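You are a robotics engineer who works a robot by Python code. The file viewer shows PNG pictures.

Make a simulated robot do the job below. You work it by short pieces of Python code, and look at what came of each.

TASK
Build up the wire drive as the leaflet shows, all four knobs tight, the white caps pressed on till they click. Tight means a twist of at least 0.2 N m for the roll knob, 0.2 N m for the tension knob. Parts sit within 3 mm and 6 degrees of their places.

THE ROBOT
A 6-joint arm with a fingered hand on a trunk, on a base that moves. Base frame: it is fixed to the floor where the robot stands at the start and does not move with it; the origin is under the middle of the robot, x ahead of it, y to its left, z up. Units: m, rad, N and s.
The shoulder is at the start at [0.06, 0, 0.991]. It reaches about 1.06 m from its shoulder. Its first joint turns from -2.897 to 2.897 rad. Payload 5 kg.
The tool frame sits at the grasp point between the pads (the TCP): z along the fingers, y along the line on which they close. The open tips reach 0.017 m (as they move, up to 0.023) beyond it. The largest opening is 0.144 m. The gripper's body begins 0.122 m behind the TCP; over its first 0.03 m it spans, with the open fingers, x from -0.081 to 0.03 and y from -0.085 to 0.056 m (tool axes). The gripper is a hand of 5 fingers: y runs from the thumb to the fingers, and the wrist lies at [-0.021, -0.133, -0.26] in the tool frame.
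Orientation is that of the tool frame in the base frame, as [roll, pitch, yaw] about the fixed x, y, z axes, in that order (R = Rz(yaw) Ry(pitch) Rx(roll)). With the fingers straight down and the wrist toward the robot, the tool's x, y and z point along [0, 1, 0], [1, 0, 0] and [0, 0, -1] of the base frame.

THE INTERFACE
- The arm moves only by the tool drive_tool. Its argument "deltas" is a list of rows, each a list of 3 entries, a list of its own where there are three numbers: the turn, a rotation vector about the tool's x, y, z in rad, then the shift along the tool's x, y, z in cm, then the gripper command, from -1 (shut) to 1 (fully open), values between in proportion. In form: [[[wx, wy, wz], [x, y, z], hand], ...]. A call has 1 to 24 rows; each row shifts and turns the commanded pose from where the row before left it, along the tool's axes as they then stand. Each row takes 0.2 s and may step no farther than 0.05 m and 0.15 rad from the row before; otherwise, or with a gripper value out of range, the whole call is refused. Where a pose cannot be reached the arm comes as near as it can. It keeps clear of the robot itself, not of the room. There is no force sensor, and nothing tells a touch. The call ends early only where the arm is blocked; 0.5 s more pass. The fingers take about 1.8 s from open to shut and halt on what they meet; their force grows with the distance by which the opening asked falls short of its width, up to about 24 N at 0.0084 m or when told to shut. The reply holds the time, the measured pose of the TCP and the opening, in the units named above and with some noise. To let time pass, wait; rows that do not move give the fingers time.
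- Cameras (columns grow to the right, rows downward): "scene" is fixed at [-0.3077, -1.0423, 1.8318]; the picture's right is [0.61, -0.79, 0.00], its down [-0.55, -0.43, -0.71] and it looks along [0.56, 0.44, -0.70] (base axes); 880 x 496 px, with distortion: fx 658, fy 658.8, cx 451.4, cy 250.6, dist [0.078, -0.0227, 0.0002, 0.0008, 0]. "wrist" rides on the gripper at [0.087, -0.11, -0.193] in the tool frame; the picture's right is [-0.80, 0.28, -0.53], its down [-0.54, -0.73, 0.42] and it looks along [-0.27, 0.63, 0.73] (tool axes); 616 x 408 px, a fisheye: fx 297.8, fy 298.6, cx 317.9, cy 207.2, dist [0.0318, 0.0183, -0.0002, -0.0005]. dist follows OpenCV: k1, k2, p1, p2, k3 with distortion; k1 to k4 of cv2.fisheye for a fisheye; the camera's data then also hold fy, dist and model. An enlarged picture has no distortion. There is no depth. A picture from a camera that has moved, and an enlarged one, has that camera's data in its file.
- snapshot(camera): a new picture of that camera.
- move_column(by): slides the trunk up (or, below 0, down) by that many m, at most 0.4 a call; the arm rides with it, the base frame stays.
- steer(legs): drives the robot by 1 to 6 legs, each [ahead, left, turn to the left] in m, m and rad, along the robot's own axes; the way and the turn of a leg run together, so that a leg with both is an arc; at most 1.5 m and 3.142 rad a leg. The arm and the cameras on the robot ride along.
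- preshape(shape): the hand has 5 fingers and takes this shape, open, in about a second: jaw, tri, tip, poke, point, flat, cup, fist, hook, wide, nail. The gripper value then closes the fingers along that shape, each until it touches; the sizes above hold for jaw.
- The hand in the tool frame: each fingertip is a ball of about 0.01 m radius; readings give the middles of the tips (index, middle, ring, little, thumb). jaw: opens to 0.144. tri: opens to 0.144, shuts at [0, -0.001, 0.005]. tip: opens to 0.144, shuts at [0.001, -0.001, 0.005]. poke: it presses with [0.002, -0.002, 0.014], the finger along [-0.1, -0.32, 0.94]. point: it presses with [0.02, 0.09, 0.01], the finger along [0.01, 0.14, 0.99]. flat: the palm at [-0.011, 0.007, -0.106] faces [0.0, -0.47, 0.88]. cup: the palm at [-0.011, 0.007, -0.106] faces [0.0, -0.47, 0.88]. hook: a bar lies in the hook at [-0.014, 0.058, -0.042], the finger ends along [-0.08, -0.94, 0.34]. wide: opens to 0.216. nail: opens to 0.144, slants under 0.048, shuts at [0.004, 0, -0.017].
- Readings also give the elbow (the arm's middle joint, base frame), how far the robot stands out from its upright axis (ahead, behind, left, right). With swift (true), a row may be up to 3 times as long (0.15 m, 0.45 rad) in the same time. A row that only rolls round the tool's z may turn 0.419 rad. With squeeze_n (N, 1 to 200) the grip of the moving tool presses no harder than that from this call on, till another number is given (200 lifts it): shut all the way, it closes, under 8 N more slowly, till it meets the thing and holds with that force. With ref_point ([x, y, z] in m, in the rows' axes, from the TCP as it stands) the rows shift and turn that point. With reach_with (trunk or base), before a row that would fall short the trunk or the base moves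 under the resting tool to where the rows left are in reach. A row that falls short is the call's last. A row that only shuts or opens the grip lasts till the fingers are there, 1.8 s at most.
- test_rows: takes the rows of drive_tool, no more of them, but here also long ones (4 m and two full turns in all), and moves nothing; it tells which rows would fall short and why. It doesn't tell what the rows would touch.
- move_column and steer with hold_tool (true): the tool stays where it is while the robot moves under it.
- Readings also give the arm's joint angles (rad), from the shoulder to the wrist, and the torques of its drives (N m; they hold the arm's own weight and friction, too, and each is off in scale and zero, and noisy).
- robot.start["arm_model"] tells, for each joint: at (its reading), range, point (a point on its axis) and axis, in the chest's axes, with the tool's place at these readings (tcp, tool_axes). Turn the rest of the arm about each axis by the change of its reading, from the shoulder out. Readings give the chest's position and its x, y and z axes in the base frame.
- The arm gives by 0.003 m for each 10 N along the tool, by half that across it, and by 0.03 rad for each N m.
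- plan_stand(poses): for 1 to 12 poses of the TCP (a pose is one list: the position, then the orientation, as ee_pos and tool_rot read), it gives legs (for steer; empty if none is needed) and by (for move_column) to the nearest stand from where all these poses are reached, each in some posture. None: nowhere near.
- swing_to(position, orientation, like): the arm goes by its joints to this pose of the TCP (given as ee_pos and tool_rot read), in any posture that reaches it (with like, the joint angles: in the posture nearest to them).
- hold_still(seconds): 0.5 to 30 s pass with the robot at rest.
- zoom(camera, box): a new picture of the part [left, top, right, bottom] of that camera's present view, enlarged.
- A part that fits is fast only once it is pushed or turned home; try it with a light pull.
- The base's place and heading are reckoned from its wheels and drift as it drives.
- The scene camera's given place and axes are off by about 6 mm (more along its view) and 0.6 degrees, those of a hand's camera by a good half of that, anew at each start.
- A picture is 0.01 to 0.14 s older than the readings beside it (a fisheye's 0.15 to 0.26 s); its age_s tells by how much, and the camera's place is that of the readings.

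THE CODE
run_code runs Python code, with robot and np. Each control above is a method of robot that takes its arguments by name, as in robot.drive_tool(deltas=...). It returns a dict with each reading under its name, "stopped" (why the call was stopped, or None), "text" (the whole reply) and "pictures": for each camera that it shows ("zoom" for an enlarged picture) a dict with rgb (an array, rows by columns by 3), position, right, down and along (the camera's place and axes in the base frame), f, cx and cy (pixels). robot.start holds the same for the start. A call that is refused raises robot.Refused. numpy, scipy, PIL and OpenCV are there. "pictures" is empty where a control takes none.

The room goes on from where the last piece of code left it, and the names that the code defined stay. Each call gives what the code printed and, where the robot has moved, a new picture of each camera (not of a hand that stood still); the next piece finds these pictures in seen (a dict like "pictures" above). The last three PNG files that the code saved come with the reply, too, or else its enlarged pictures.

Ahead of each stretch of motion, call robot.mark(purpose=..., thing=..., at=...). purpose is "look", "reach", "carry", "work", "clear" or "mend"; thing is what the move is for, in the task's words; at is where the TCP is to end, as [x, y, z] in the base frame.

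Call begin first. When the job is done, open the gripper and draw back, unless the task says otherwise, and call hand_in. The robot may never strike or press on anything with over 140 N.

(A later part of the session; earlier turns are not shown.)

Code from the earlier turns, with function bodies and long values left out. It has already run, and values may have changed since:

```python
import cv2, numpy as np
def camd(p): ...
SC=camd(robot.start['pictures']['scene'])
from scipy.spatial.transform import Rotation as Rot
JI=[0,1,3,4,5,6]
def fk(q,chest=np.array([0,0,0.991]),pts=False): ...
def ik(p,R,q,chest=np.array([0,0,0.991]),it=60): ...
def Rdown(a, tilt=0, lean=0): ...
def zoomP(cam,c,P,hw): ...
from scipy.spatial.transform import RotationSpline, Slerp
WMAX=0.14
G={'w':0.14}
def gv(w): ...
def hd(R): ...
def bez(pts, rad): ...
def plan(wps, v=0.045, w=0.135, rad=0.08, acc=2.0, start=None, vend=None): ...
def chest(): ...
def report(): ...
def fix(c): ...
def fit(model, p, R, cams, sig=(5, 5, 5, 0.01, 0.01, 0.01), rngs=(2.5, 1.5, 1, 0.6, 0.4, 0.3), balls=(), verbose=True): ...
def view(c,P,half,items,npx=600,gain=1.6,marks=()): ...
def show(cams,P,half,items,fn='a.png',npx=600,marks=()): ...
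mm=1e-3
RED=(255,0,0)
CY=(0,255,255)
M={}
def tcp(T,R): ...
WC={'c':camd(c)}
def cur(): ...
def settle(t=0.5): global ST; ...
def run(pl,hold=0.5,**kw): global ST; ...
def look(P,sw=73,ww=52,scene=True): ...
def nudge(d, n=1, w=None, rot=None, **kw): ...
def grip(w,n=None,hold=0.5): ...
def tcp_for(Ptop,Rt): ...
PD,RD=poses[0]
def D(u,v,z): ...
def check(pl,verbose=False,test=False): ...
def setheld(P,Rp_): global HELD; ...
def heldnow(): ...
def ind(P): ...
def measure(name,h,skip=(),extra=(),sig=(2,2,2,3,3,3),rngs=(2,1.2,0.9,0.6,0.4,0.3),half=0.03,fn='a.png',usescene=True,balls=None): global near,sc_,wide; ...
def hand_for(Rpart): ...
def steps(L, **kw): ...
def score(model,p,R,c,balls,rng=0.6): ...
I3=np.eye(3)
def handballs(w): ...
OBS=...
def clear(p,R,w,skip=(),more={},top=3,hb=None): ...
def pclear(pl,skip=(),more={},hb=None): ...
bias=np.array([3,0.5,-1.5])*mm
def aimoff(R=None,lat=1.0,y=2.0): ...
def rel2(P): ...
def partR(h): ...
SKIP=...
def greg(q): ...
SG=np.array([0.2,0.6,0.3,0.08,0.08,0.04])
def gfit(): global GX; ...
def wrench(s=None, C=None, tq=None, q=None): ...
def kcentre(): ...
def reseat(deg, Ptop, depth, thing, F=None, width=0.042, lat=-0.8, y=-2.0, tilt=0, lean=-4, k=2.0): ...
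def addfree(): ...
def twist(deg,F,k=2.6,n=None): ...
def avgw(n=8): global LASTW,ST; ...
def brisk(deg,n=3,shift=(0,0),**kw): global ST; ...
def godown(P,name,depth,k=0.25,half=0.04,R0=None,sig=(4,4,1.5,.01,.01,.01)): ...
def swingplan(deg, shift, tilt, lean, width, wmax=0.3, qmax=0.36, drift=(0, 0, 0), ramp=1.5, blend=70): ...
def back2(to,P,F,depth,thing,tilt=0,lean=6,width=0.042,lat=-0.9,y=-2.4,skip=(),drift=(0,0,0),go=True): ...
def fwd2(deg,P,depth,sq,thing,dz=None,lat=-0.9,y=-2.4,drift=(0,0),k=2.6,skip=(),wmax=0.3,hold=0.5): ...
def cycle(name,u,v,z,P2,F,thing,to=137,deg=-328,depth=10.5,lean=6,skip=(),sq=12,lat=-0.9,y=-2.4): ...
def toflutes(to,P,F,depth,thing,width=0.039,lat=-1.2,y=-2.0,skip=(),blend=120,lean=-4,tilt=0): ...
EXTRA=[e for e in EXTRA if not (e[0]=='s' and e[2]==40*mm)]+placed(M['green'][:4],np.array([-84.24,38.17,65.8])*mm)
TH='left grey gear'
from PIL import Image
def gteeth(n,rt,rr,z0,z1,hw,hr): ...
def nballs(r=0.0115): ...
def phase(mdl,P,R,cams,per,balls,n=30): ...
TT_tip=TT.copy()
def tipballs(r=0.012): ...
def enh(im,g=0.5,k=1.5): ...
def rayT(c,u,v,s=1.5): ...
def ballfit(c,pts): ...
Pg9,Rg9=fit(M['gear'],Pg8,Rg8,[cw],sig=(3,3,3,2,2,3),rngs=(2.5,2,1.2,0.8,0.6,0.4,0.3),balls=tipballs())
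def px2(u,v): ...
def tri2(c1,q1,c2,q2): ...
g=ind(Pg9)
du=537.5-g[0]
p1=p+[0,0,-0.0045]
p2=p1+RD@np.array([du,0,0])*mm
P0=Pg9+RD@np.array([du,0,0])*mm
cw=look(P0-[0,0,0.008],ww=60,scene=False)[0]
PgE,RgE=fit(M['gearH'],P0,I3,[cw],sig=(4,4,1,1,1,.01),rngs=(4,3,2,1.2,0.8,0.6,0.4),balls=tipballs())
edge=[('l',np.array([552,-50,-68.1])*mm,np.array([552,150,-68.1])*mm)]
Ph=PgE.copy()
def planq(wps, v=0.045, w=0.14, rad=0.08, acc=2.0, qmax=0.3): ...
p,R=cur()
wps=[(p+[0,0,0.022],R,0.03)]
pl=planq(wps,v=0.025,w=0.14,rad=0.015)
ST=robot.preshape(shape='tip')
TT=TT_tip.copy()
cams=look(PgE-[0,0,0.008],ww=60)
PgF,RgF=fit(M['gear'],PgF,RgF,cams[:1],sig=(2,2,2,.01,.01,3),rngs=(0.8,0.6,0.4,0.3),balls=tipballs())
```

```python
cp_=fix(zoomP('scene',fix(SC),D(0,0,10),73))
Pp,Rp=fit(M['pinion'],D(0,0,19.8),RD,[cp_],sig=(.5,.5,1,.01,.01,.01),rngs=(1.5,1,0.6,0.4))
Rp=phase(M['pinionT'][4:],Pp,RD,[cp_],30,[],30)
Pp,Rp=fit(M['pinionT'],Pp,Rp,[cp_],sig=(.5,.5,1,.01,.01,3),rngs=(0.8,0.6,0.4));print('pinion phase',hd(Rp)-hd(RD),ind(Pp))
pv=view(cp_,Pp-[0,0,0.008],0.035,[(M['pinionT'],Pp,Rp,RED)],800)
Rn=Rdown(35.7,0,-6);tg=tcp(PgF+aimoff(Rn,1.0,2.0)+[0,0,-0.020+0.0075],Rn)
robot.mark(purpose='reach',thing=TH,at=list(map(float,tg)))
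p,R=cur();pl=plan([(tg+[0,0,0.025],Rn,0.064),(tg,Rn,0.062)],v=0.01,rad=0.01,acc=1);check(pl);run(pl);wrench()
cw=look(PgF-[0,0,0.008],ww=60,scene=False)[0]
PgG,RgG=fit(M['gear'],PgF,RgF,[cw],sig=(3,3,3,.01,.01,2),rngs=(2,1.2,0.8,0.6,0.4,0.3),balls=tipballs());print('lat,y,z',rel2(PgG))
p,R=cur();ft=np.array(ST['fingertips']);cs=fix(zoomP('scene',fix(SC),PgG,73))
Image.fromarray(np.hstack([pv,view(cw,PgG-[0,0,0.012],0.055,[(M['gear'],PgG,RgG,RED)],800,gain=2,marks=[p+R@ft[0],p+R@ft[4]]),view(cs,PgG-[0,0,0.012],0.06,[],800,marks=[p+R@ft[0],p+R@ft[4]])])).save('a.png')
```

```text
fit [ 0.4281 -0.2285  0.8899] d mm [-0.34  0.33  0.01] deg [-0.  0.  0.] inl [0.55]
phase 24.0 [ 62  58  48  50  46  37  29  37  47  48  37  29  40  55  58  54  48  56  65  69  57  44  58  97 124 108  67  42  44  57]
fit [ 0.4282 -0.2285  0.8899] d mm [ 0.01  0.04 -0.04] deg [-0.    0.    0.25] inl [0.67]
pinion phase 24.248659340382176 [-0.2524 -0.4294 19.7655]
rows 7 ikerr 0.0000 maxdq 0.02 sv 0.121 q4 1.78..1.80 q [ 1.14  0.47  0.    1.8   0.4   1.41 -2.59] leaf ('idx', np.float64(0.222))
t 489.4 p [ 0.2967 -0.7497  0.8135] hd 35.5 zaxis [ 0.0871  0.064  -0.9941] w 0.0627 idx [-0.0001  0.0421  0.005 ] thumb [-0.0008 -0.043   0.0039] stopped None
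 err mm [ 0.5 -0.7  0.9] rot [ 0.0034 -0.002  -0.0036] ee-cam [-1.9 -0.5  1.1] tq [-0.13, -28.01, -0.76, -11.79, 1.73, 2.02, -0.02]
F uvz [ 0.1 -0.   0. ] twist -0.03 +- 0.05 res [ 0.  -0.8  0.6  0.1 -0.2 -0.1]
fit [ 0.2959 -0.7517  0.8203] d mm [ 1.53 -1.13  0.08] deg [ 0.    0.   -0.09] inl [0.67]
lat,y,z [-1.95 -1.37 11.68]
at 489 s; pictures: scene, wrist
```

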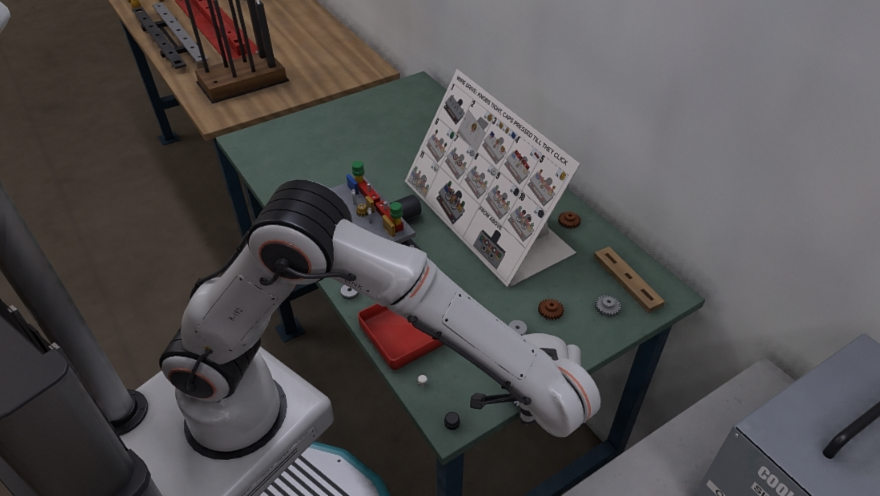

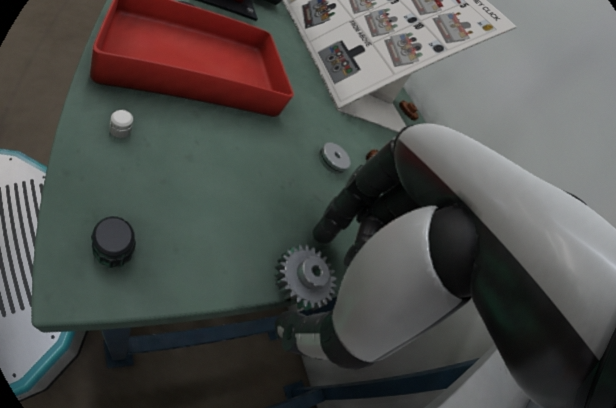

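View /workdir/runs/start0/a.png

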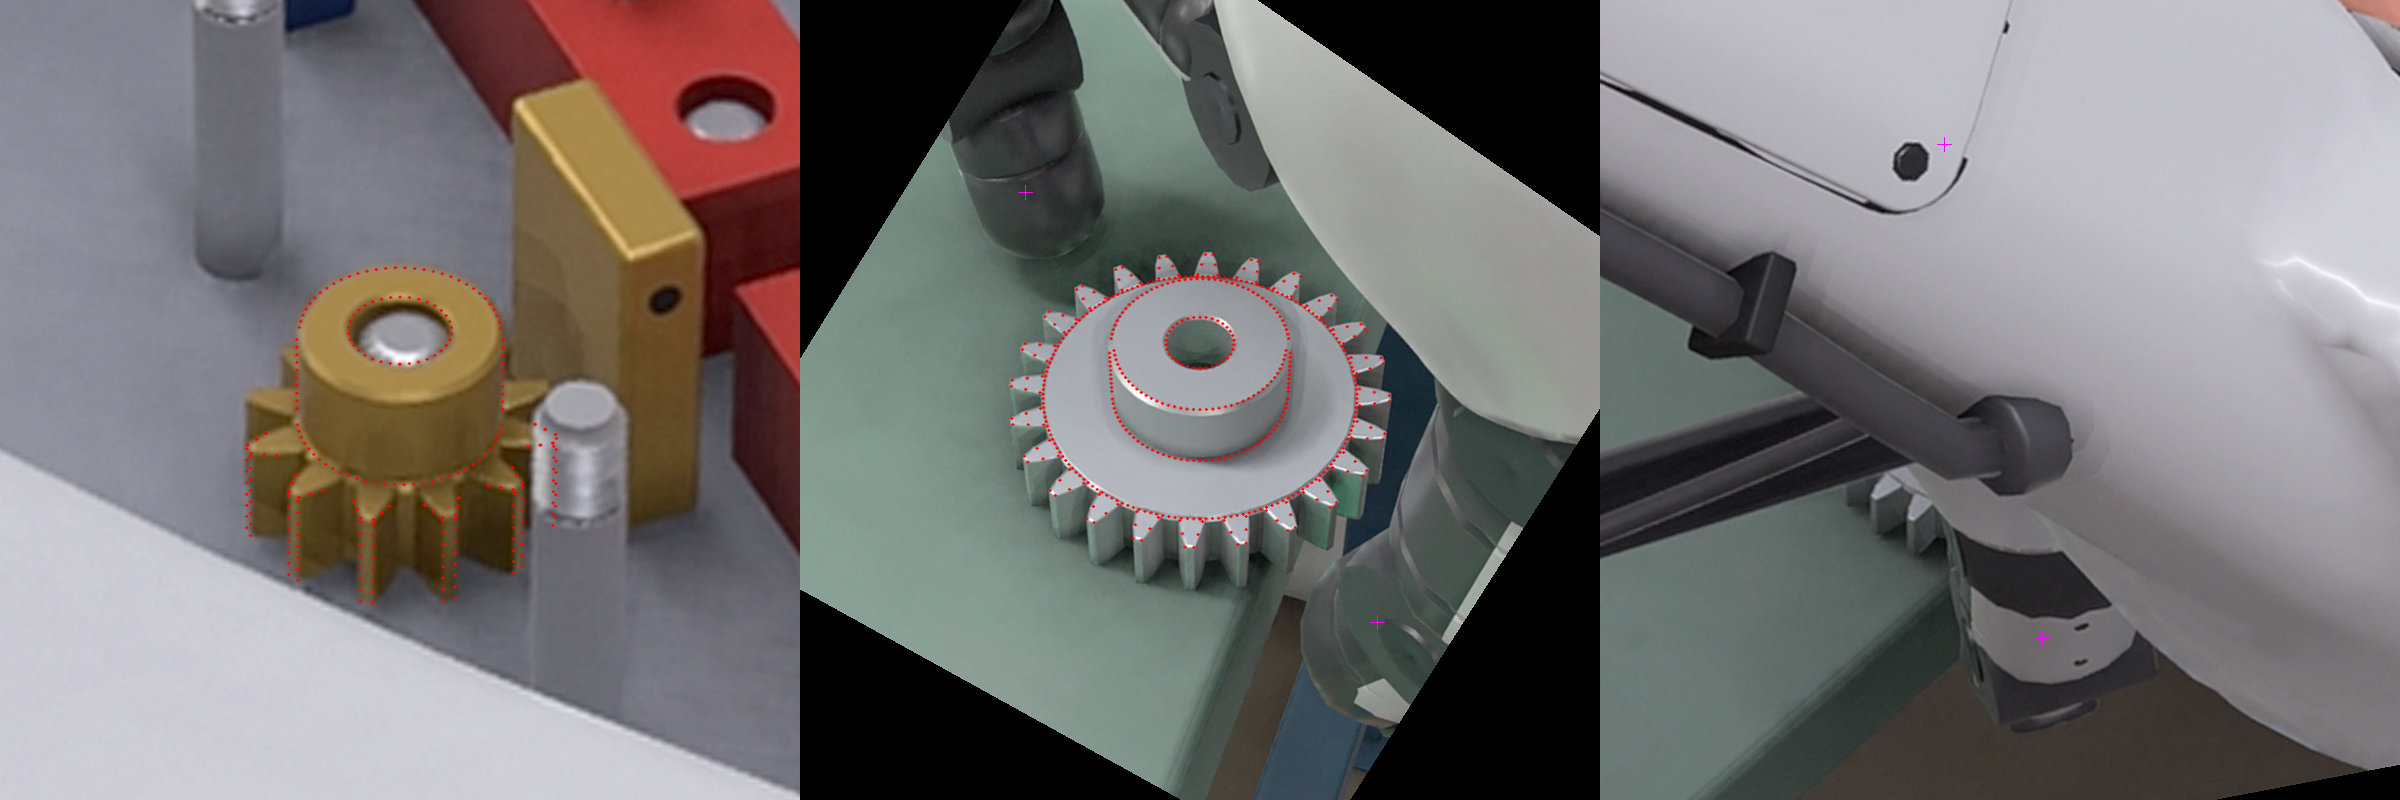

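```python
p,R=cur();lat=np.array([-R[1,1],R[0,1],0]);nudge(np.array([0,0,-0.0055])-0.0008*lat,2,w=0.058);wrench()
cw=look(PgG-[0,0,0.008],ww=60,scene=False)[0]
PgG,RgG=fit(M['gear'],PgG,RgG,[cw],sig=(3,3,3,.01,.01,2),rngs=(2,1.2,0.8,0.6,0.4,0.3),balls=tipballs());print('lat,y,z',rel2(PgG))
p,R=cur();ft=np.array(ST['fingertips'])
Image.fromarray(view(cw,PgG-[0,0,0.012],0.055,[(M['gear'],PgG,RgG,RED)],800,gain=2,marks=[p+R@ft[0],p+R@ft[4]])).save('a.png')
```

```text
t 490.7 p [ 0.2969 -0.7499  0.8121] hd 35.4 zaxis [ 0.097   0.0705 -0.9928] w 0.0602 idx [-0.0006  0.0401  0.0061] thumb [-0.0002 -0.04    0.0037] stopped None
 err mm [-0.3  0.5  4.2] rot [ 0.0067 -0.0098 -0.0018] ee-cam [ 0.5 -1.  -0.9] tq [0.09, -23.73, -0.52, -10.33, 0.67, 0.66, -0.14]
F uvz [-1.  -0.3  8.5] twist 0.01 +- 0.05 res [-1.1  0.1 -1.4 -0.8 -0.2  0.7]
fit [ 0.2954 -0.7513  0.8206] d mm [-0.54  0.48  0.3 ] deg [0.   0.   0.03] inl [0.67]
lat,y,z [-1.   -1.62 13.3 ]
at 491 s; pictures: scene, wrist, a.png
```

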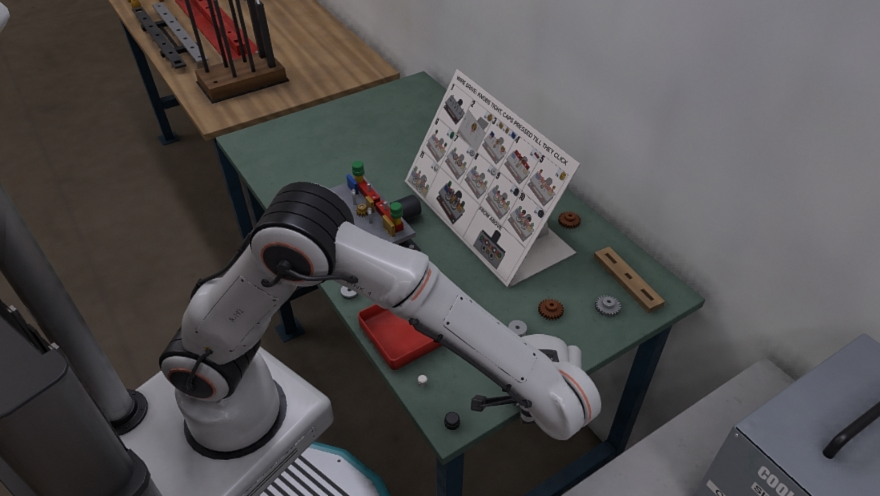

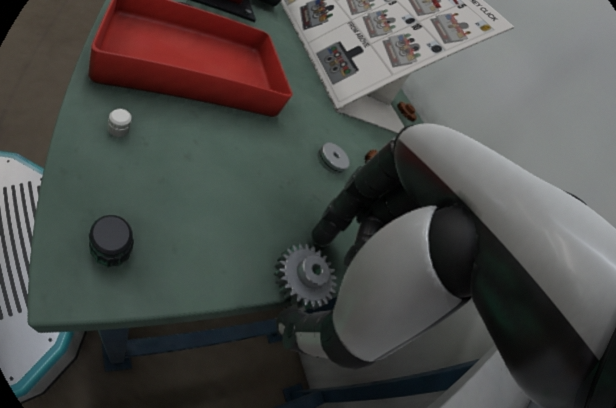

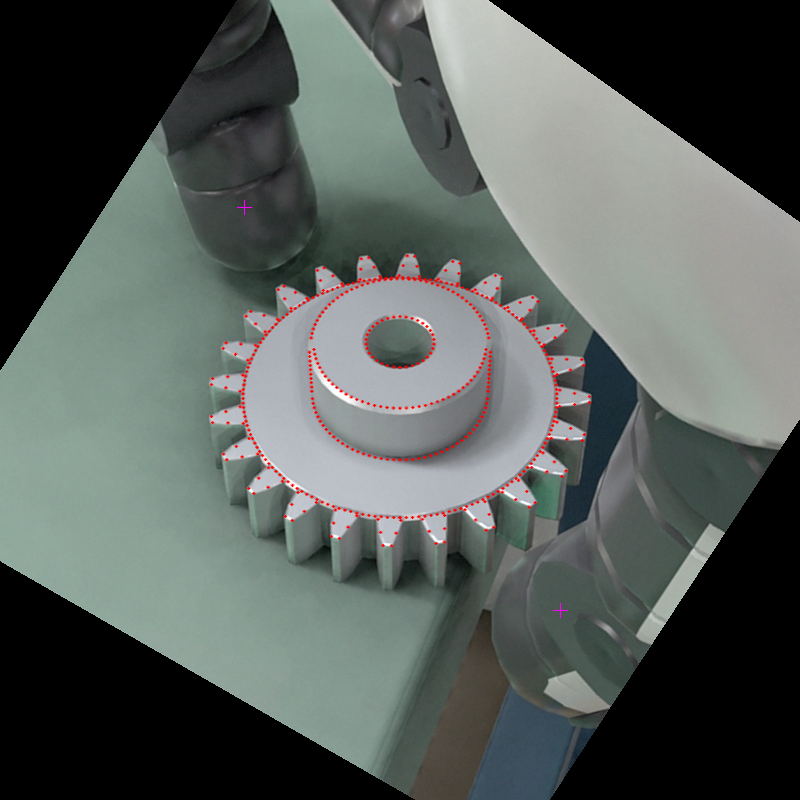

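```python
def wr_at(off,tq=None):
    q=np.array(ST['joint angles']);tq=np.array(ST['joint torques']) if tq is None else tq
    p,R,P,A=fk(q,np.zeros(3),True);p=p+R@np.array(off);cp,cR=chest();J=np.cross(A,p-P);dt=tq[JI]-greg(q)@GX
    x=-np.linalg.lstsq(J/SG[:,None],dt/SG,rcond=None)[0];r=(dt+J@x)/SG;return (RD.T@cR@x).round(1),round(float(r@r),1)
for y in (-0.04,-0.02,0,0.02,0.04,0.06): print(y,wr_at([0,y,0.012]))
c2=fix(zoomP('wrist',fix(WC['c']),p+R@np.array([0.0,0.035,0.0]),52));Image.fromarray(cv2.resize(enh(c2['rgb'],0.6,1.4),None,fx=1.5,fy=1.5,interpolation=cv2.INTER_CUBIC)).save('b.png')
```

```text
-0.04 (array([-1.3,  0.1,  8.9]), 15.0)
-0.02 (array([-1.1, -0.1,  8.7]), 8.1)
0 (array([-0.9, -0.3,  8.3]), 3.8)
0.02 (array([-0.7, -0.4,  8. ]), 1.6)
0.04 (array([-0.6, -0.5,  7.6]), 1.2)
0.06 (array([-0.4, -0.6,  7.2]), 2.2)
at 491 s; pictures: b.png
```

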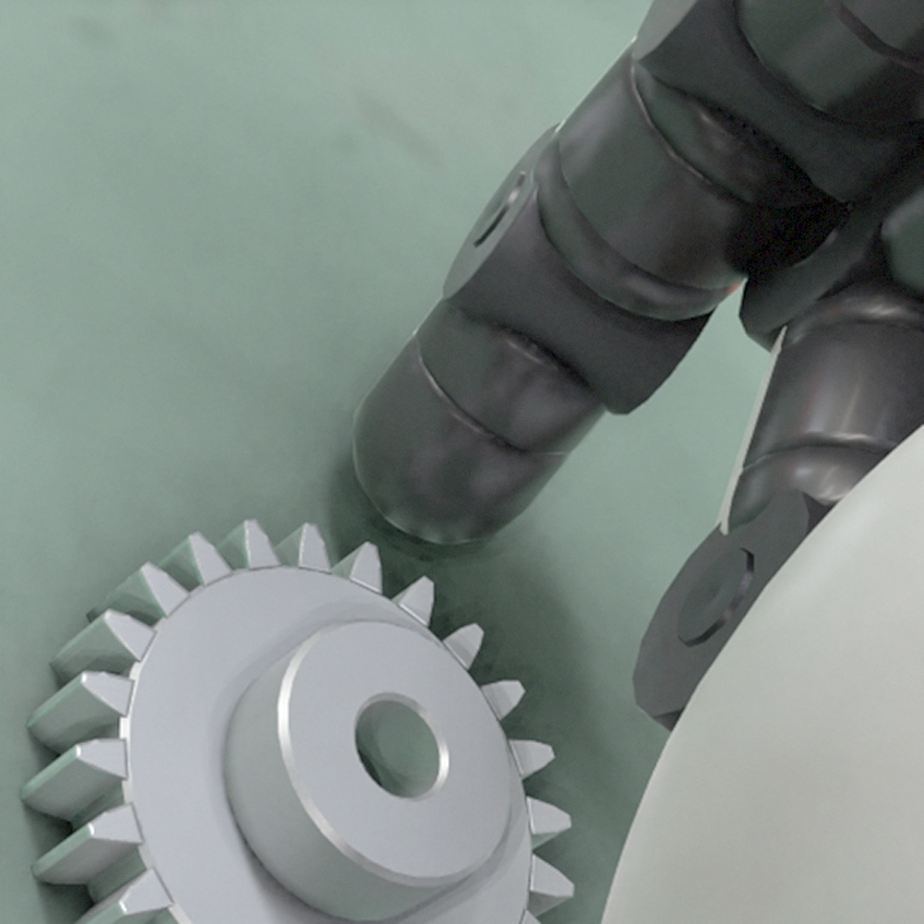

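```python
p,R=cur();T0=p+R@TT;Q=Rot.from_rotvec(R[:,0]*np.radians(-6.5)).as_matrix();p1=T0+Q@(p-T0)+[0,0,-0.0004]
nudge(p1-p,2,rot=Rot.from_matrix(Q).as_rotvec(),hold=0);wrench()
grip(0,14,hold=0.5);wrench()
cw=look(PgG-[0,0,0.008],ww=60,scene=False)[0]
PgH,RgH=fit(M['gear'],PgG,RgG,[cw],sig=(3,3,3,3,3,3),rngs=(3,2,1.2,0.8,0.6,0.4,0.3),balls=tipballs());print('lat,y,z',rel2(PgH),RgH[:,2]);setheld(PgH,RgH)
p,R=cur();ft=np.array(ST['fingertips'])
Image.fromarray(view(cw,PgH-[0,0,0.012],0.055,[(M['gear'],PgH,RgH,RED)],800,gain=2,marks=[p+R@ft[0],p+R@ft[4]])).save('a.png')
```

```text
t 491.6 p [ 0.2985 -0.7496  0.8076] hd 35.5 zaxis [ 0.1766  0.1354 -0.9749] w 0.0587 idx [-0.0002  0.0394  0.0059] thumb [-0.0002 -0.04    0.0037] stopped None
 err mm [ 2.1  0.6 -4.1] rot [-0.0005  0.011   0.0044] ee-cam [-2.8 -0.3  0.3] tq [0.58, -27.71, -0.49, -10.38, 1.37, 1.83, -0.08]
F uvz [-0.8  0.7  2.2] twist -0.03 +- 0.06 res [ 0.7 -0.8  1.6  0.6  0.  -0.6]
t 493.6 p [ 0.2976 -0.7493  0.8095] hd 35.5 zaxis [ 0.1791  0.1375 -0.9742] w 0.0464 idx [-0.0002  0.0341  0.0045] thumb [ 0.0002 -0.0327  0.0045] stopped None
 err mm [-0.9  0.4  1.9] rot [ 0.0024 -0.0024 -0.0014] ee-cam [-0.2 -1.4 -1.4] tq [0.54, -26.52, -0.6, -10.75, 1.05, 1.38, -0.08]
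F uvz [-1.3  0.6  4.3] twist 0.00 +- 0.06 res [-0.6 -0.3 -0.7 -0.4 -0.2  0.4]
fit [ 0.2976 -0.7498  0.822 ] d mm [2.23 1.52 1.4 ] deg [-0.2   0.07 -0.42] inl [0.6]
lat,y,z [-1.11 -0.42 17.37] [0.0012 0.0034 1.    ]
at 494 s; pictures: scene, wrist, a.png
```

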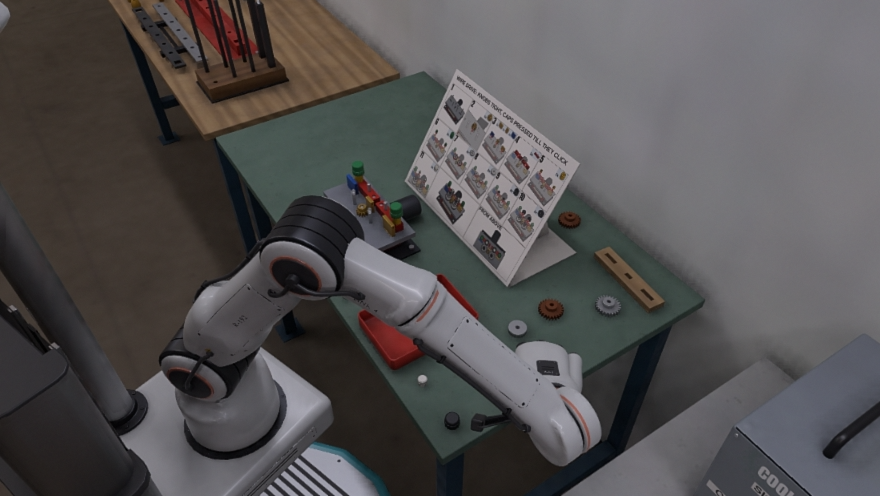

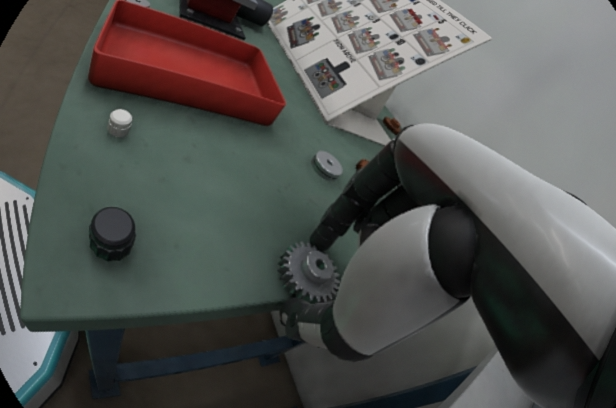

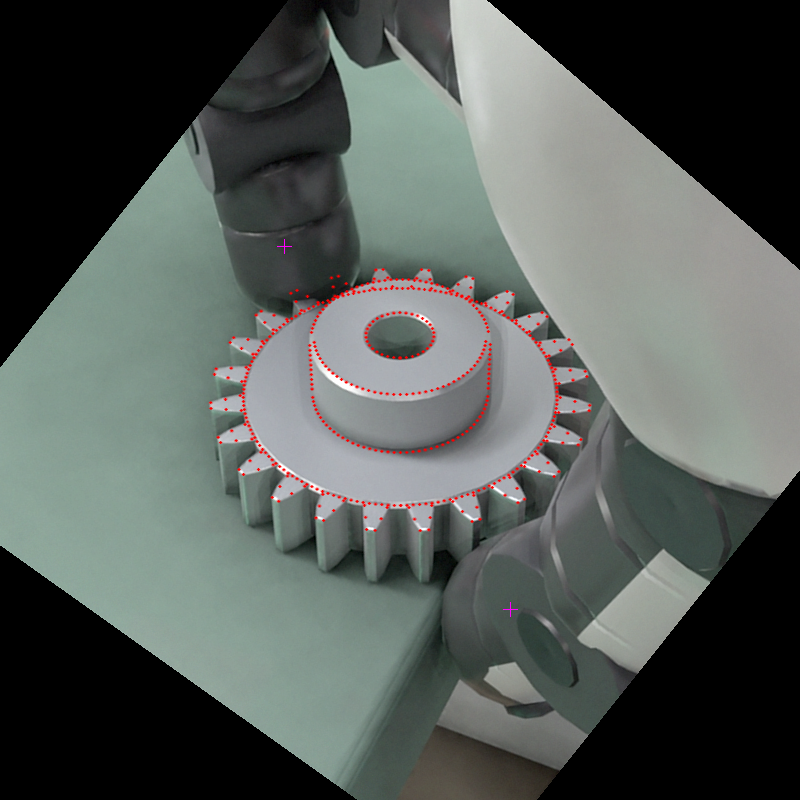

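```python
robot.mark(purpose='carry',thing=TH,at=list(map(float,D(-36.58,0,25))))
steps([[1,0,3],[1,0,6],[0,0,5]]);wrench()
def gfit(P,R,name='gear',dzs=(0,-3,-6),ww=60,sig=(3,3,3,4,4,3)):
    c2=look(P-[0,0,0.008],ww=ww,scene=False)[0];res=[]
    for dz in dzs:
        Pq,Rq=fit(M[name],P+[0,0,dz*mm],R,[c2],sig=sig,rngs=(2,1.5,1.2,0.8,0.6,0.4,0.3),balls=tipballs(),verbose=False);res.append((score(M[name],Pq,Rq,c2,tipballs()),Pq,Rq))
    _,P_,R_=max(res,key=lambda r:r[0]);print([round(r[0]) for r in res],P_,'rel',rel2(P_),'axis',R_[:,2]);return P_,R_,c2
P_,R_,c2=gfit(*heldnow());setheld(P_,R_)
settle(0.5);P2,R2,c3=gfit(*heldnow(),dzs=(0,))
Image.fromarray(view(c3,P2-[0,0,0.012],0.055,[(M['gear'],P2,R2,RED)],800,gain=2)).save('a.png')
```

```text
t 495.2 p [ 0.2948 -0.7523  0.8225] hd 35.5 zaxis [ 0.1741  0.1323 -0.9758] w 0.0462 idx [0.0003 0.0324 0.0045] thumb [ 0.0002 -0.0327  0.0045] stopped None
 err mm [-2.2 -1.1 -1. ] rot [-0.0054  0.0052  0.0001] ee-cam [ 0.4 -1.6 -1. ] tq [0.0, -29.1, -0.9, -11.76, 2.07, 2.54, 0.05]
F uvz [ 0.1  0.  -1.2] twist 0.04 +- 0.06 res [ 0.2 -0.6  0.6  0.2 -0.1 -0.1]
[321, 320, 108] [ 0.2947 -0.7529  0.8347] rel [-1.19 -0.48 17.1 ] axis [0.0028 0.0127 0.9999]
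[323] [ 0.2947 -0.7529  0.8347] rel [-1.15 -0.44 17.07] axis [0.0046 0.0137 0.9999]
at 496 s; pictures: scene, wrist, a.png
```

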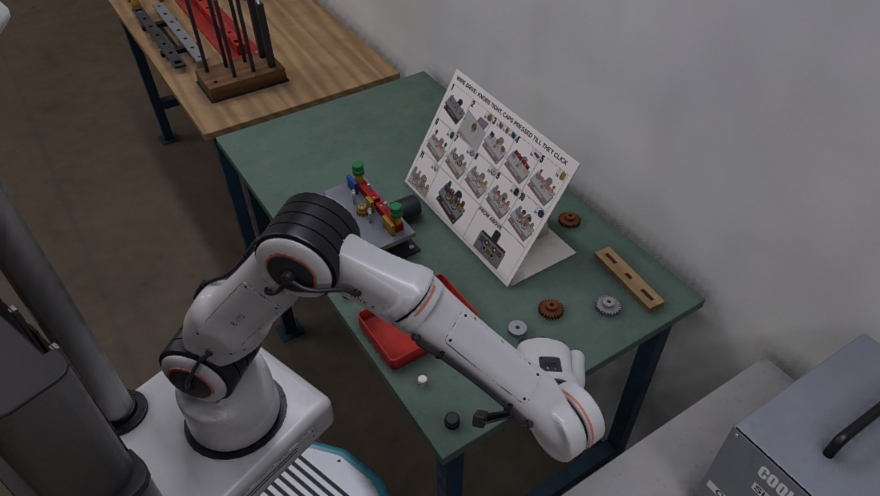

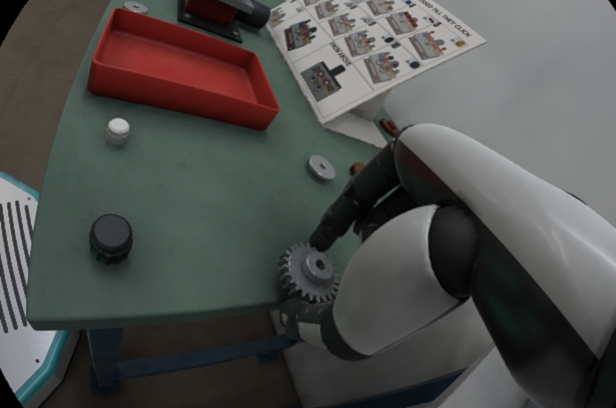

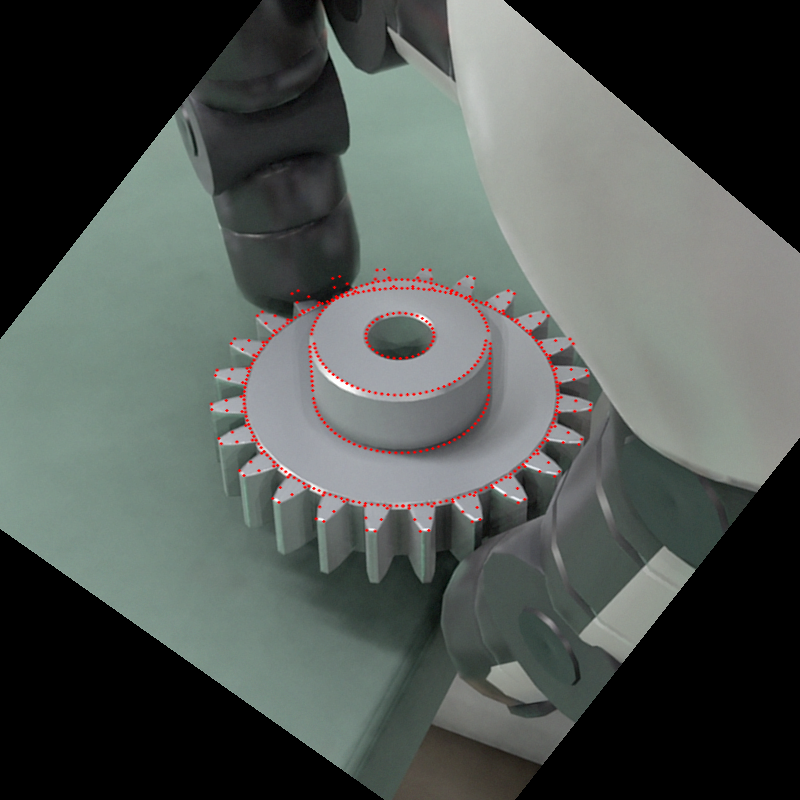

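```python
setheld(P2,R2);del OBS['gear2']
def gearR(h0,ph):
    # upright gear axes near hand heading h0 with its teeth at drive angle ph (mod 15)
    Rq=partR(h0);a=np.degrees(np.arctan2(*(RD.T@Rq[:,0])[[1,0]]));d=(ph-a+7.5)%15-7.5
    return Rot.from_rotvec(RD[:,2]*np.radians(d)).as_matrix()@Rq
RpL=gearR(-45,-4.6);RtL=hand_for(RpL);print(hd(RtL),RtL[:,2])
for zb in (40,30,22): print(zb,clear(tcp_for(D(-36.58,0,zb+20)+bias*0,RtL),RtL,0.0465,skip=('rL',),top=4))
print('open',clear(tcp_for(D(-36.58,0,42),RtL),RtL,0.057,skip=('rL',),top=4))
p,R=cur()
def wp(P,h,l): R_=Rdown(h,0,l);return (tcp_for(P,R_),R_,None)
for ln in (-13,-5,3):
    wps=[wp(D(520,30,5),32,-11),wp(D(330,-5,70),5,(ln-5)/2 if ln>-13 else ln),wp(D(120,-35,100),-25,ln),(tcp_for(D(-36.58,-3,98),RtL),RtL,None),(tcp_for(D(-36.58,0,73)+bias,RtL),RtL,None)]
    pl=planq(wps,v=0.042,rad=0.04);check(pl);pclear(pl,hb=lambda w:handballs(0.0465))
```

```text
-44.74045994134194 [ 0.1728 -0.1481 -0.9738]
40 [(5.0, 'idx', 'apL'), (13.6, 'idx', 'gM'), (20.6, 'inail', 'aL'), (24.0, 'tnail', 'plate')]
30 [(1.7, 'idx', 'apL'), (6.7, 'idx', 'gM'), (10.6, 'inail', 'aL'), (14.0, 'tnail', 'plate')]
22 [(1.4, 'idx', 'apL'), (2.6, 'inail', 'aL'), (4.2, 'idx', 'gM'), (6.0, 'tnail', 'plate')]
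open [(2.3, 'idx', 'apL'), (3.8, 'inail', 'aL'), (4.8, 'tnail', 'plate'), (5.8, 'idx', 'gM')]
rows 23 ikerr 0.0613 maxdq 0.30 sv 0.025 q4 1.79..2.57 q [-0.72  0.12  0.    2.01 -1.37  1.37  1.61] leaf ('tip', np.float64(0.181))
least clearance [((4.4, 'tnail', 'table'), 0), ((9.0, 'tnail', 'table'), 0), ((12.9, 'idx', 'apL'), 22)]
rows 22 ikerr 0.0000 maxdq 0.29 sv 0.041 q4 1.79..2.53 q [-0.72  0.12  0.    2.01 -1.37  1.37  1.61] leaf ('tip', np.float64(0.181))
least clearance [((4.2, 'tnail', 'table'), 0), ((8.6, 'tnail', 'table'), 0), ((12.9, 'idx', 'apL'), 21)]
rows 21 ikerr 0.0000 maxdq 0.29 sv 0.056 q4 1.79..2.45 q [-0.72  0.12  0.    2.01 -1.37  1.37  1.61] leaf ('tip', np.float64(0.181))
least clearance [((4.2, 'tnail', 'table'), 0), ((8.6, 'tnail', 'table'), 0), ((12.9, 'idx', 'apL'), 20)]
at 496 s; pictures: none, as the robot has not moved
```

```python
wps=[wp(D(520,30,5),32,-11),wp(D(330,-5,70),5,-2),wp(D(120,-35,100),-25,0),(tcp_for(D(-36.58,-3,95),RtL),RtL,None),(tcp_for(D(-36.58,0,70)+bias,RtL),RtL,None)]
pl=planq(wps,v=0.042,rad=0.04);check(pl);run(pl);wrench()
EXTRA0=EXTRA
P_,R_=measure('gear',0.02,skip=SKIP,extra=EXTRA,sig=(3,3,3,3,3,3),rngs=(3,2,1.2,0.9,0.6,0.4,0.3),half=0.055,usescene=False)
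```

```text
rows 21 ikerr 0.0000 maxdq 0.29 sv 0.051 q4 1.79..2.48 q [-0.72  0.13  0.    2.01 -1.38  1.37  1.61] leaf ('tip', np.float64(0.18))
t 498.9 p [ 0.3258 -0.5103  0.9316] hd 0.9 zaxis [ 0.0352 -0.0007 -0.9994] w 0.046 idx [0.0003 0.0324 0.0045] thumb [ 0.0002 -0.0327  0.0045] stopped None
 err mm [-117.9 -316.5    5.1] rot [0.0576 0.1913 0.7911] ee-cam [-1.3 -2.3  0.2] tq [0.12, -10.45, -0.69, -16.79, 1.22, -0.58, 0.0]
F uvz [-0.1  0.3 -1.6] twist -0.00 +- 0.05 res [ 0.8 -0.4  0.6  0.8  0.1 -0.4]
reg shift mm [ 2.73  0.07 -3.85] deg [ 0.07 -0.28  0.05] scores [1235, 1235, 1234, 1234, 1232]
fit [ 0.3303 -0.5105  0.9402] d mm [-0.07  0.03  0.39] deg [ 0.17  0.94 -0.17] inl [0.65]
top [298.06  -5.16  70.71] bottom [299.68  -8.94  51.14] rel [ 2.6 -1.  17.3] axis [-0.081  0.189  0.979] yaw 86.3
at 499 s; pictures: scene, wrist, a.png
```

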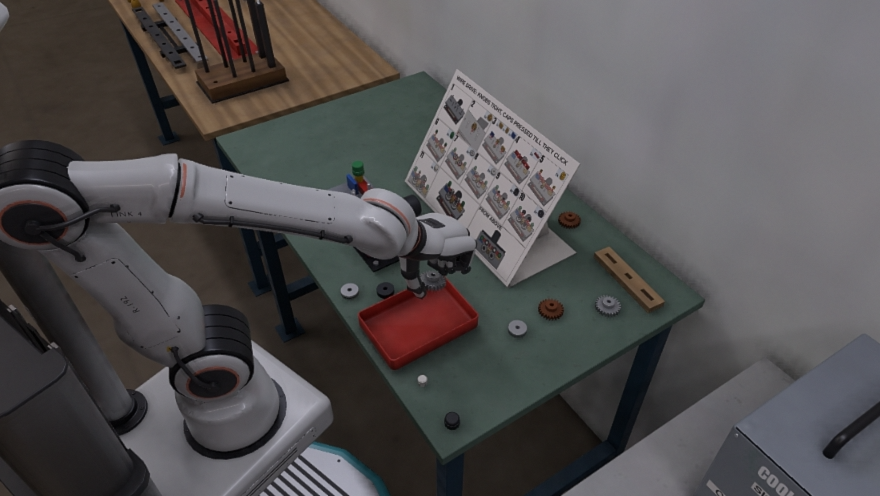

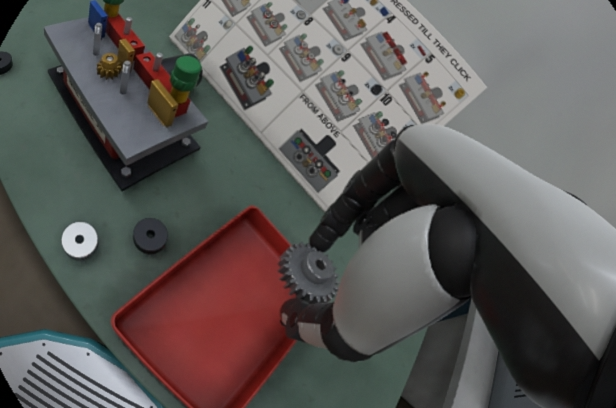

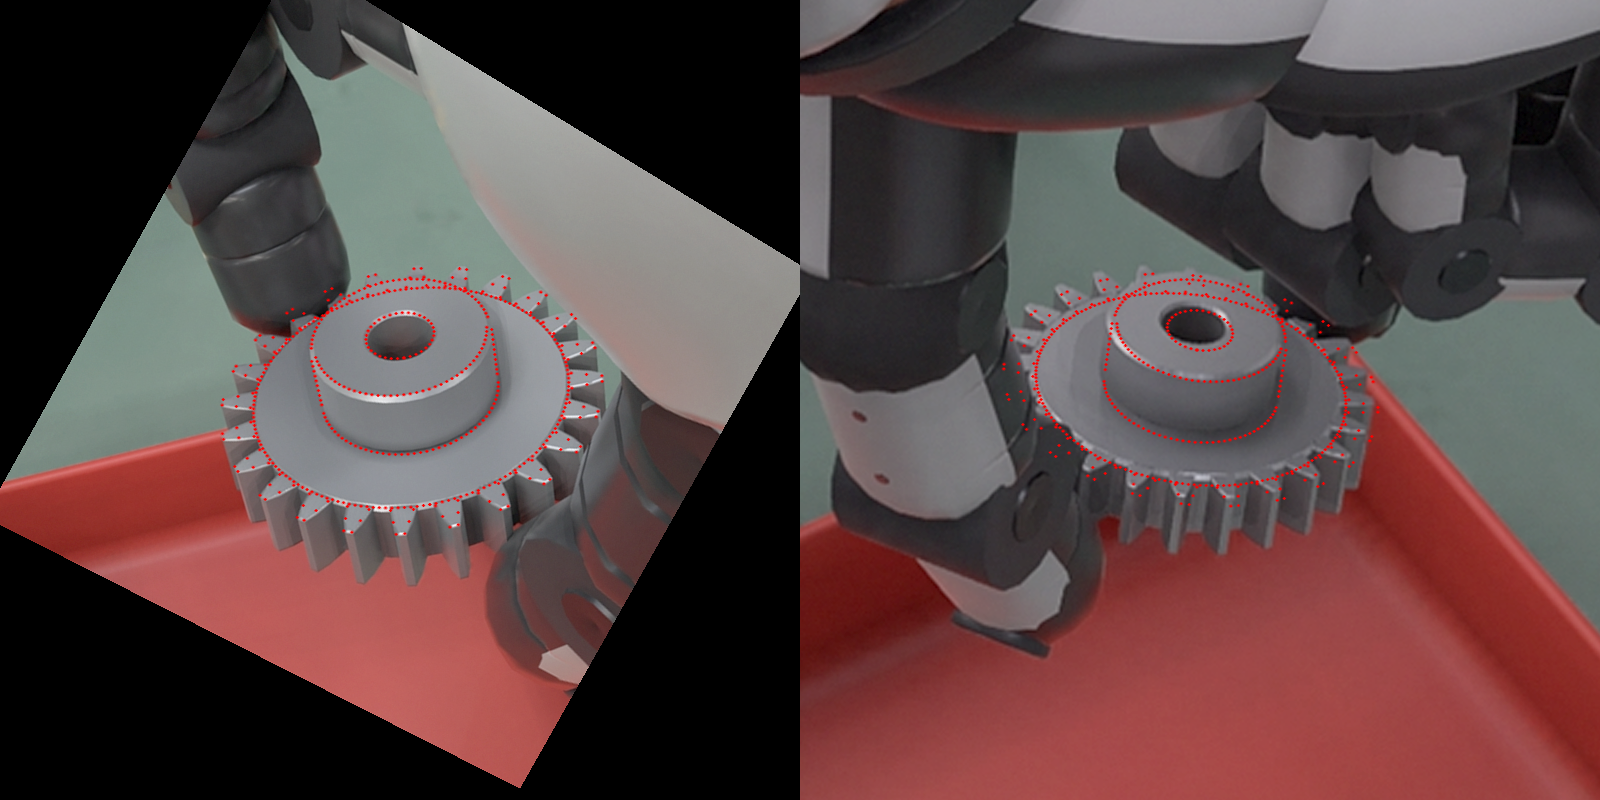

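```python
print(ST['text'])
settle(0.5)
wps=[wp(D(120,-35,100),-25,0),(tcp_for(D(-36.58,-3,95),RtL),RtL,None),(tcp_for(D(-36.58,0,70)+bias,RtL),RtL,None)]
pl=planq(wps,v=0.042,rad=0.04);check(pl,verbose=True);print(robot.test_rows(deltas=pl['rows'])['text'])
```

```text
time_s: 498.9
ee_pos: [0.3245, -0.5126, 0.9318]
tool_rot: [3.102, 0.002, 1.583]
width: 0.046
shape: tip
fingertips: [[0.0003, 0.0324, 0.0045], [-0.0123, -0.0033, -0.0827], [-0.0368, -0.0072, -0.0932], [-0.0525, -0.008, -0.1002], [0.0002, -0.0327, 0.0045]]
joint angles: [0.609, -0.414, 0.0, 2.436, 0.464, 0.744, -1.253]
joint torques: [0.12, -10.45, -0.69, -16.79, 1.22, -0.58, 0.0]
elbow: [-0.1353, -0.3149, 1.331]
trunk travel left (down, up): [-0.4, 0.19]
robot x, y, heading: [-0.106, -0.3739, 0.004]
stands out: [0.5, 0.319, 0.319, 0.319]
chest position: [-0.1083, -0.376, 0.9905]
chest axes: [[1.0, 0.0027, -0.0001], [-0.0027, 1.0, -0.0001], [0.0001, 0.0001, 1.0]]
[ 0.3269 -0.5036  0.9326] 0 [ 0.57 -0.43  0.    2.44  0.43  0.72 -1.18] 0.0 ('tip', np.float64(0.196))
[ 0.33   -0.4853  0.9352] -3 [ 0.49 -0.46  0.    2.46  0.34  0.67 -0.96] 0.0 ('tip', np.float64(0.2))
[ 0.3336 -0.4638  0.9383] -6 [ 0.38 -0.5   0.    2.47  0.18  0.63 -0.68] 0.0 ('tip', np.float64(0.204))
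[ 0.3369 -0.444   0.9412] -9 [ 0.28 -0.52  0.    2.48  0.    0.61 -0.39] 0.0 ('tip', np.float64(0.208))
[ 0.3402 -0.4244  0.944 ] -12 [ 0.18 -0.53  0.    2.47 -0.19  0.61 -0.11] 0.0 ('tip', np.float64(0.212))
[ 0.3438 -0.4032  0.9471] -15 [ 0.06 -0.52  0.    2.46 -0.39  0.65  0.18] 0.0 ('tip', np.float64(0.216))
[ 0.348  -0.3776  0.9508] -18 [-0.07 -0.5   0.    2.44 -0.59  0.73  0.46] 0.0 ('tip', np.float64(0.222))
[ 0.3554 -0.3441  0.9549] -23 [-0.23 -0.45  0.    2.39 -0.79  0.86  0.75] 0.0 ('tip', np.float64(0.227))
[ 0.3698 -0.3085  0.9566] -28 [-0.39 -0.36  0.    2.33 -0.98  0.98  1.03] 0.0 ('tip', np.float64(0.225))
[ 0.3898 -0.2741  0.9555] -33 [-0.52 -0.24  0.    2.26 -1.14  1.1   1.26] 0.0 ('tip', np.float64(0.217))
[ 0.4102 -0.2399  0.9543] -38 [-0.62 -0.11  0.    2.16 -1.26  1.23  1.42] 0.0 ('tip', np.float64(0.209))
[ 0.4294 -0.2085  0.9517] -44 [-0.7   0.03  0.    2.05 -1.35  1.38  1.54] 0.0 ('tip', np.float64(0.2))
[ 0.4417 -0.1937  0.9359] -45 [-0.72  0.11  0.    2.01 -1.37  1.38  1.59] 0.0 ('tip', np.float64(0.186))
[ 0.4438 -0.1938  0.9262] -45 [-0.71  0.13  0.    2.01 -1.37  1.36  1.62] 0.0 ('tip', np.float64(0.18))
rows 14 ikerr 0.0000 maxdq 0.29 sv 0.050 q4 2.01..2.48 q [-0.71  0.13  0.    2.01 -1.37  1.36  1.62] leaf ('tip', np.float64(0.18))
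would fall short: row 1, 2, 3, 4, 5, 6, 7, 8, 9, 10, 11, 12, 13 (row 1: the arm would meet the robot's body; short by 0.006 m and 0.017 rad; another posture of the arm reaches the last pose; with reach_with the robot looks for a place from which the rows are in reach)
fingertips at the last pose, as now bent (base frame): [[0.467, -0.217, 0.926], [0.419, -0.188, 1.003], [0.398, -0.2, 1.012], [0.385, -0.21, 1.018], [0.422, -0.171, 0.912]]
at 499 s; pictures: scene, wrist
```

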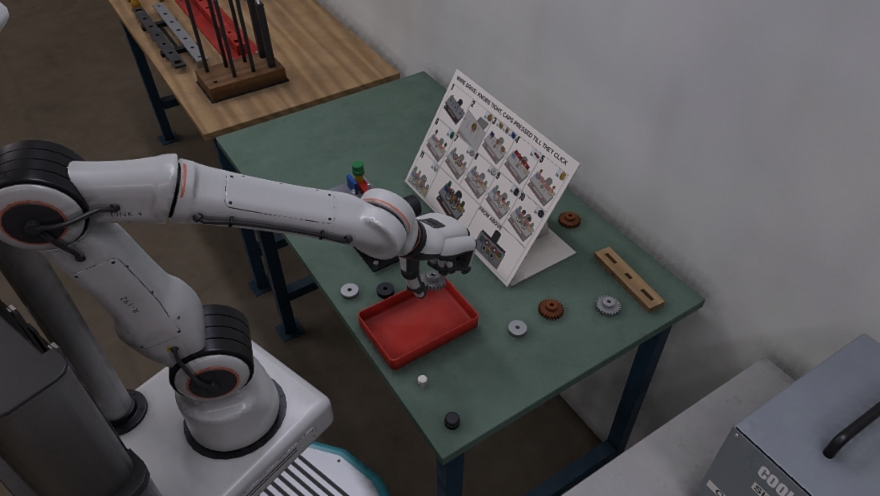

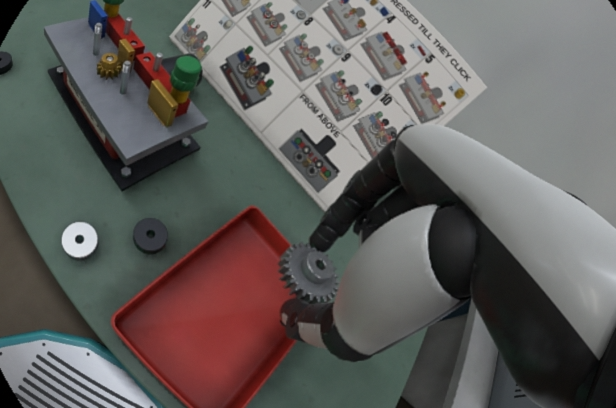

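```python
def ok(pl):
    r=check(pl);t=robot.test_rows(deltas=pl['rows'][:24])['text'];print(t.split('\n')[0][:250]);return r and 'would fall short' not in t.split('\n')[0]
wps=[wp(D(240,55,100),-8,0),wp(D(100,35,122),-27,-2),(tcp_for(D(-25,3,108),RtL),RtL,None),(tcp_for(D(-36.58,0,85)+bias,RtL),RtL,None),(tcp_for(D(-36.58,0,70)+bias,RtL),RtL,None)]
pl=planq(wps,v=0.042,rad=0.04);pclear(pl,hb=lambda w:handballs(0.0465))
if ok(pl):
    run(pl);wrench()
    P_,R_=measure('gear',0.02,skip=SKIP,extra=EXTRA,sig=(3,3,3,3,3,3),rngs=(3,2,1.2,0.9,0.6,0.4,0.3),half=0.055,usescene=False)
```

```text
least clearance [((9.9, 'idx', 'apL'), 13), ((14.3, 'idx', 'apL'), 13), ((19.0, 'idx', 'apL'), 12)]
rows 14 ikerr 0.0000 maxdq 0.28 sv 0.059 q4 2.00..2.42 q [-0.71  0.13  0.    2.01 -1.37  1.36  1.62] leaf ('tip', np.float64(0.159))
every row is in reach
t 503.6 p [ 0.4453 -0.1931  0.9239] hd -44.8 zaxis [ 0.1656 -0.15   -0.9747] w 0.0 idx [0.0013 0.0064 0.0064] thumb [-0.0001 -0.0087  0.004 ] stopped None
 err mm [ 1.5  0.8 -2.2] rot [-0.0015  0.0071 -0.002 ] ee-cam [-0.2 -1.1  0.9] tq [0.68, -20.31, -0.74, -12.68, -2.32, 0.39, -0.13]
F uvz [-1.6 -0.1  2.2] twist -0.04 +- 0.05 res [ 0.4  0.1 -0.8  0.4 -0.1 -0.2]
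reg shift mm [ 3.51  0.44 -1.33] deg [-0.22 -0.11  0.03] scores [1027, 1026, 1026, 1025, 719]
fit [ 0.4478 -0.1928  0.9346] d mm [-0.3  -0.25 -0.54] deg [-2.81  2.9  -1.56] inl [0.12]
top [-40.44   6.94  64.42] bottom [-39.29   5.95  44.47] rel [-1.6 -0.6 16.9] axis [-0.057  0.05   0.997] yaw 38.6
at 504 s; pictures: scene, wrist, a.png
```

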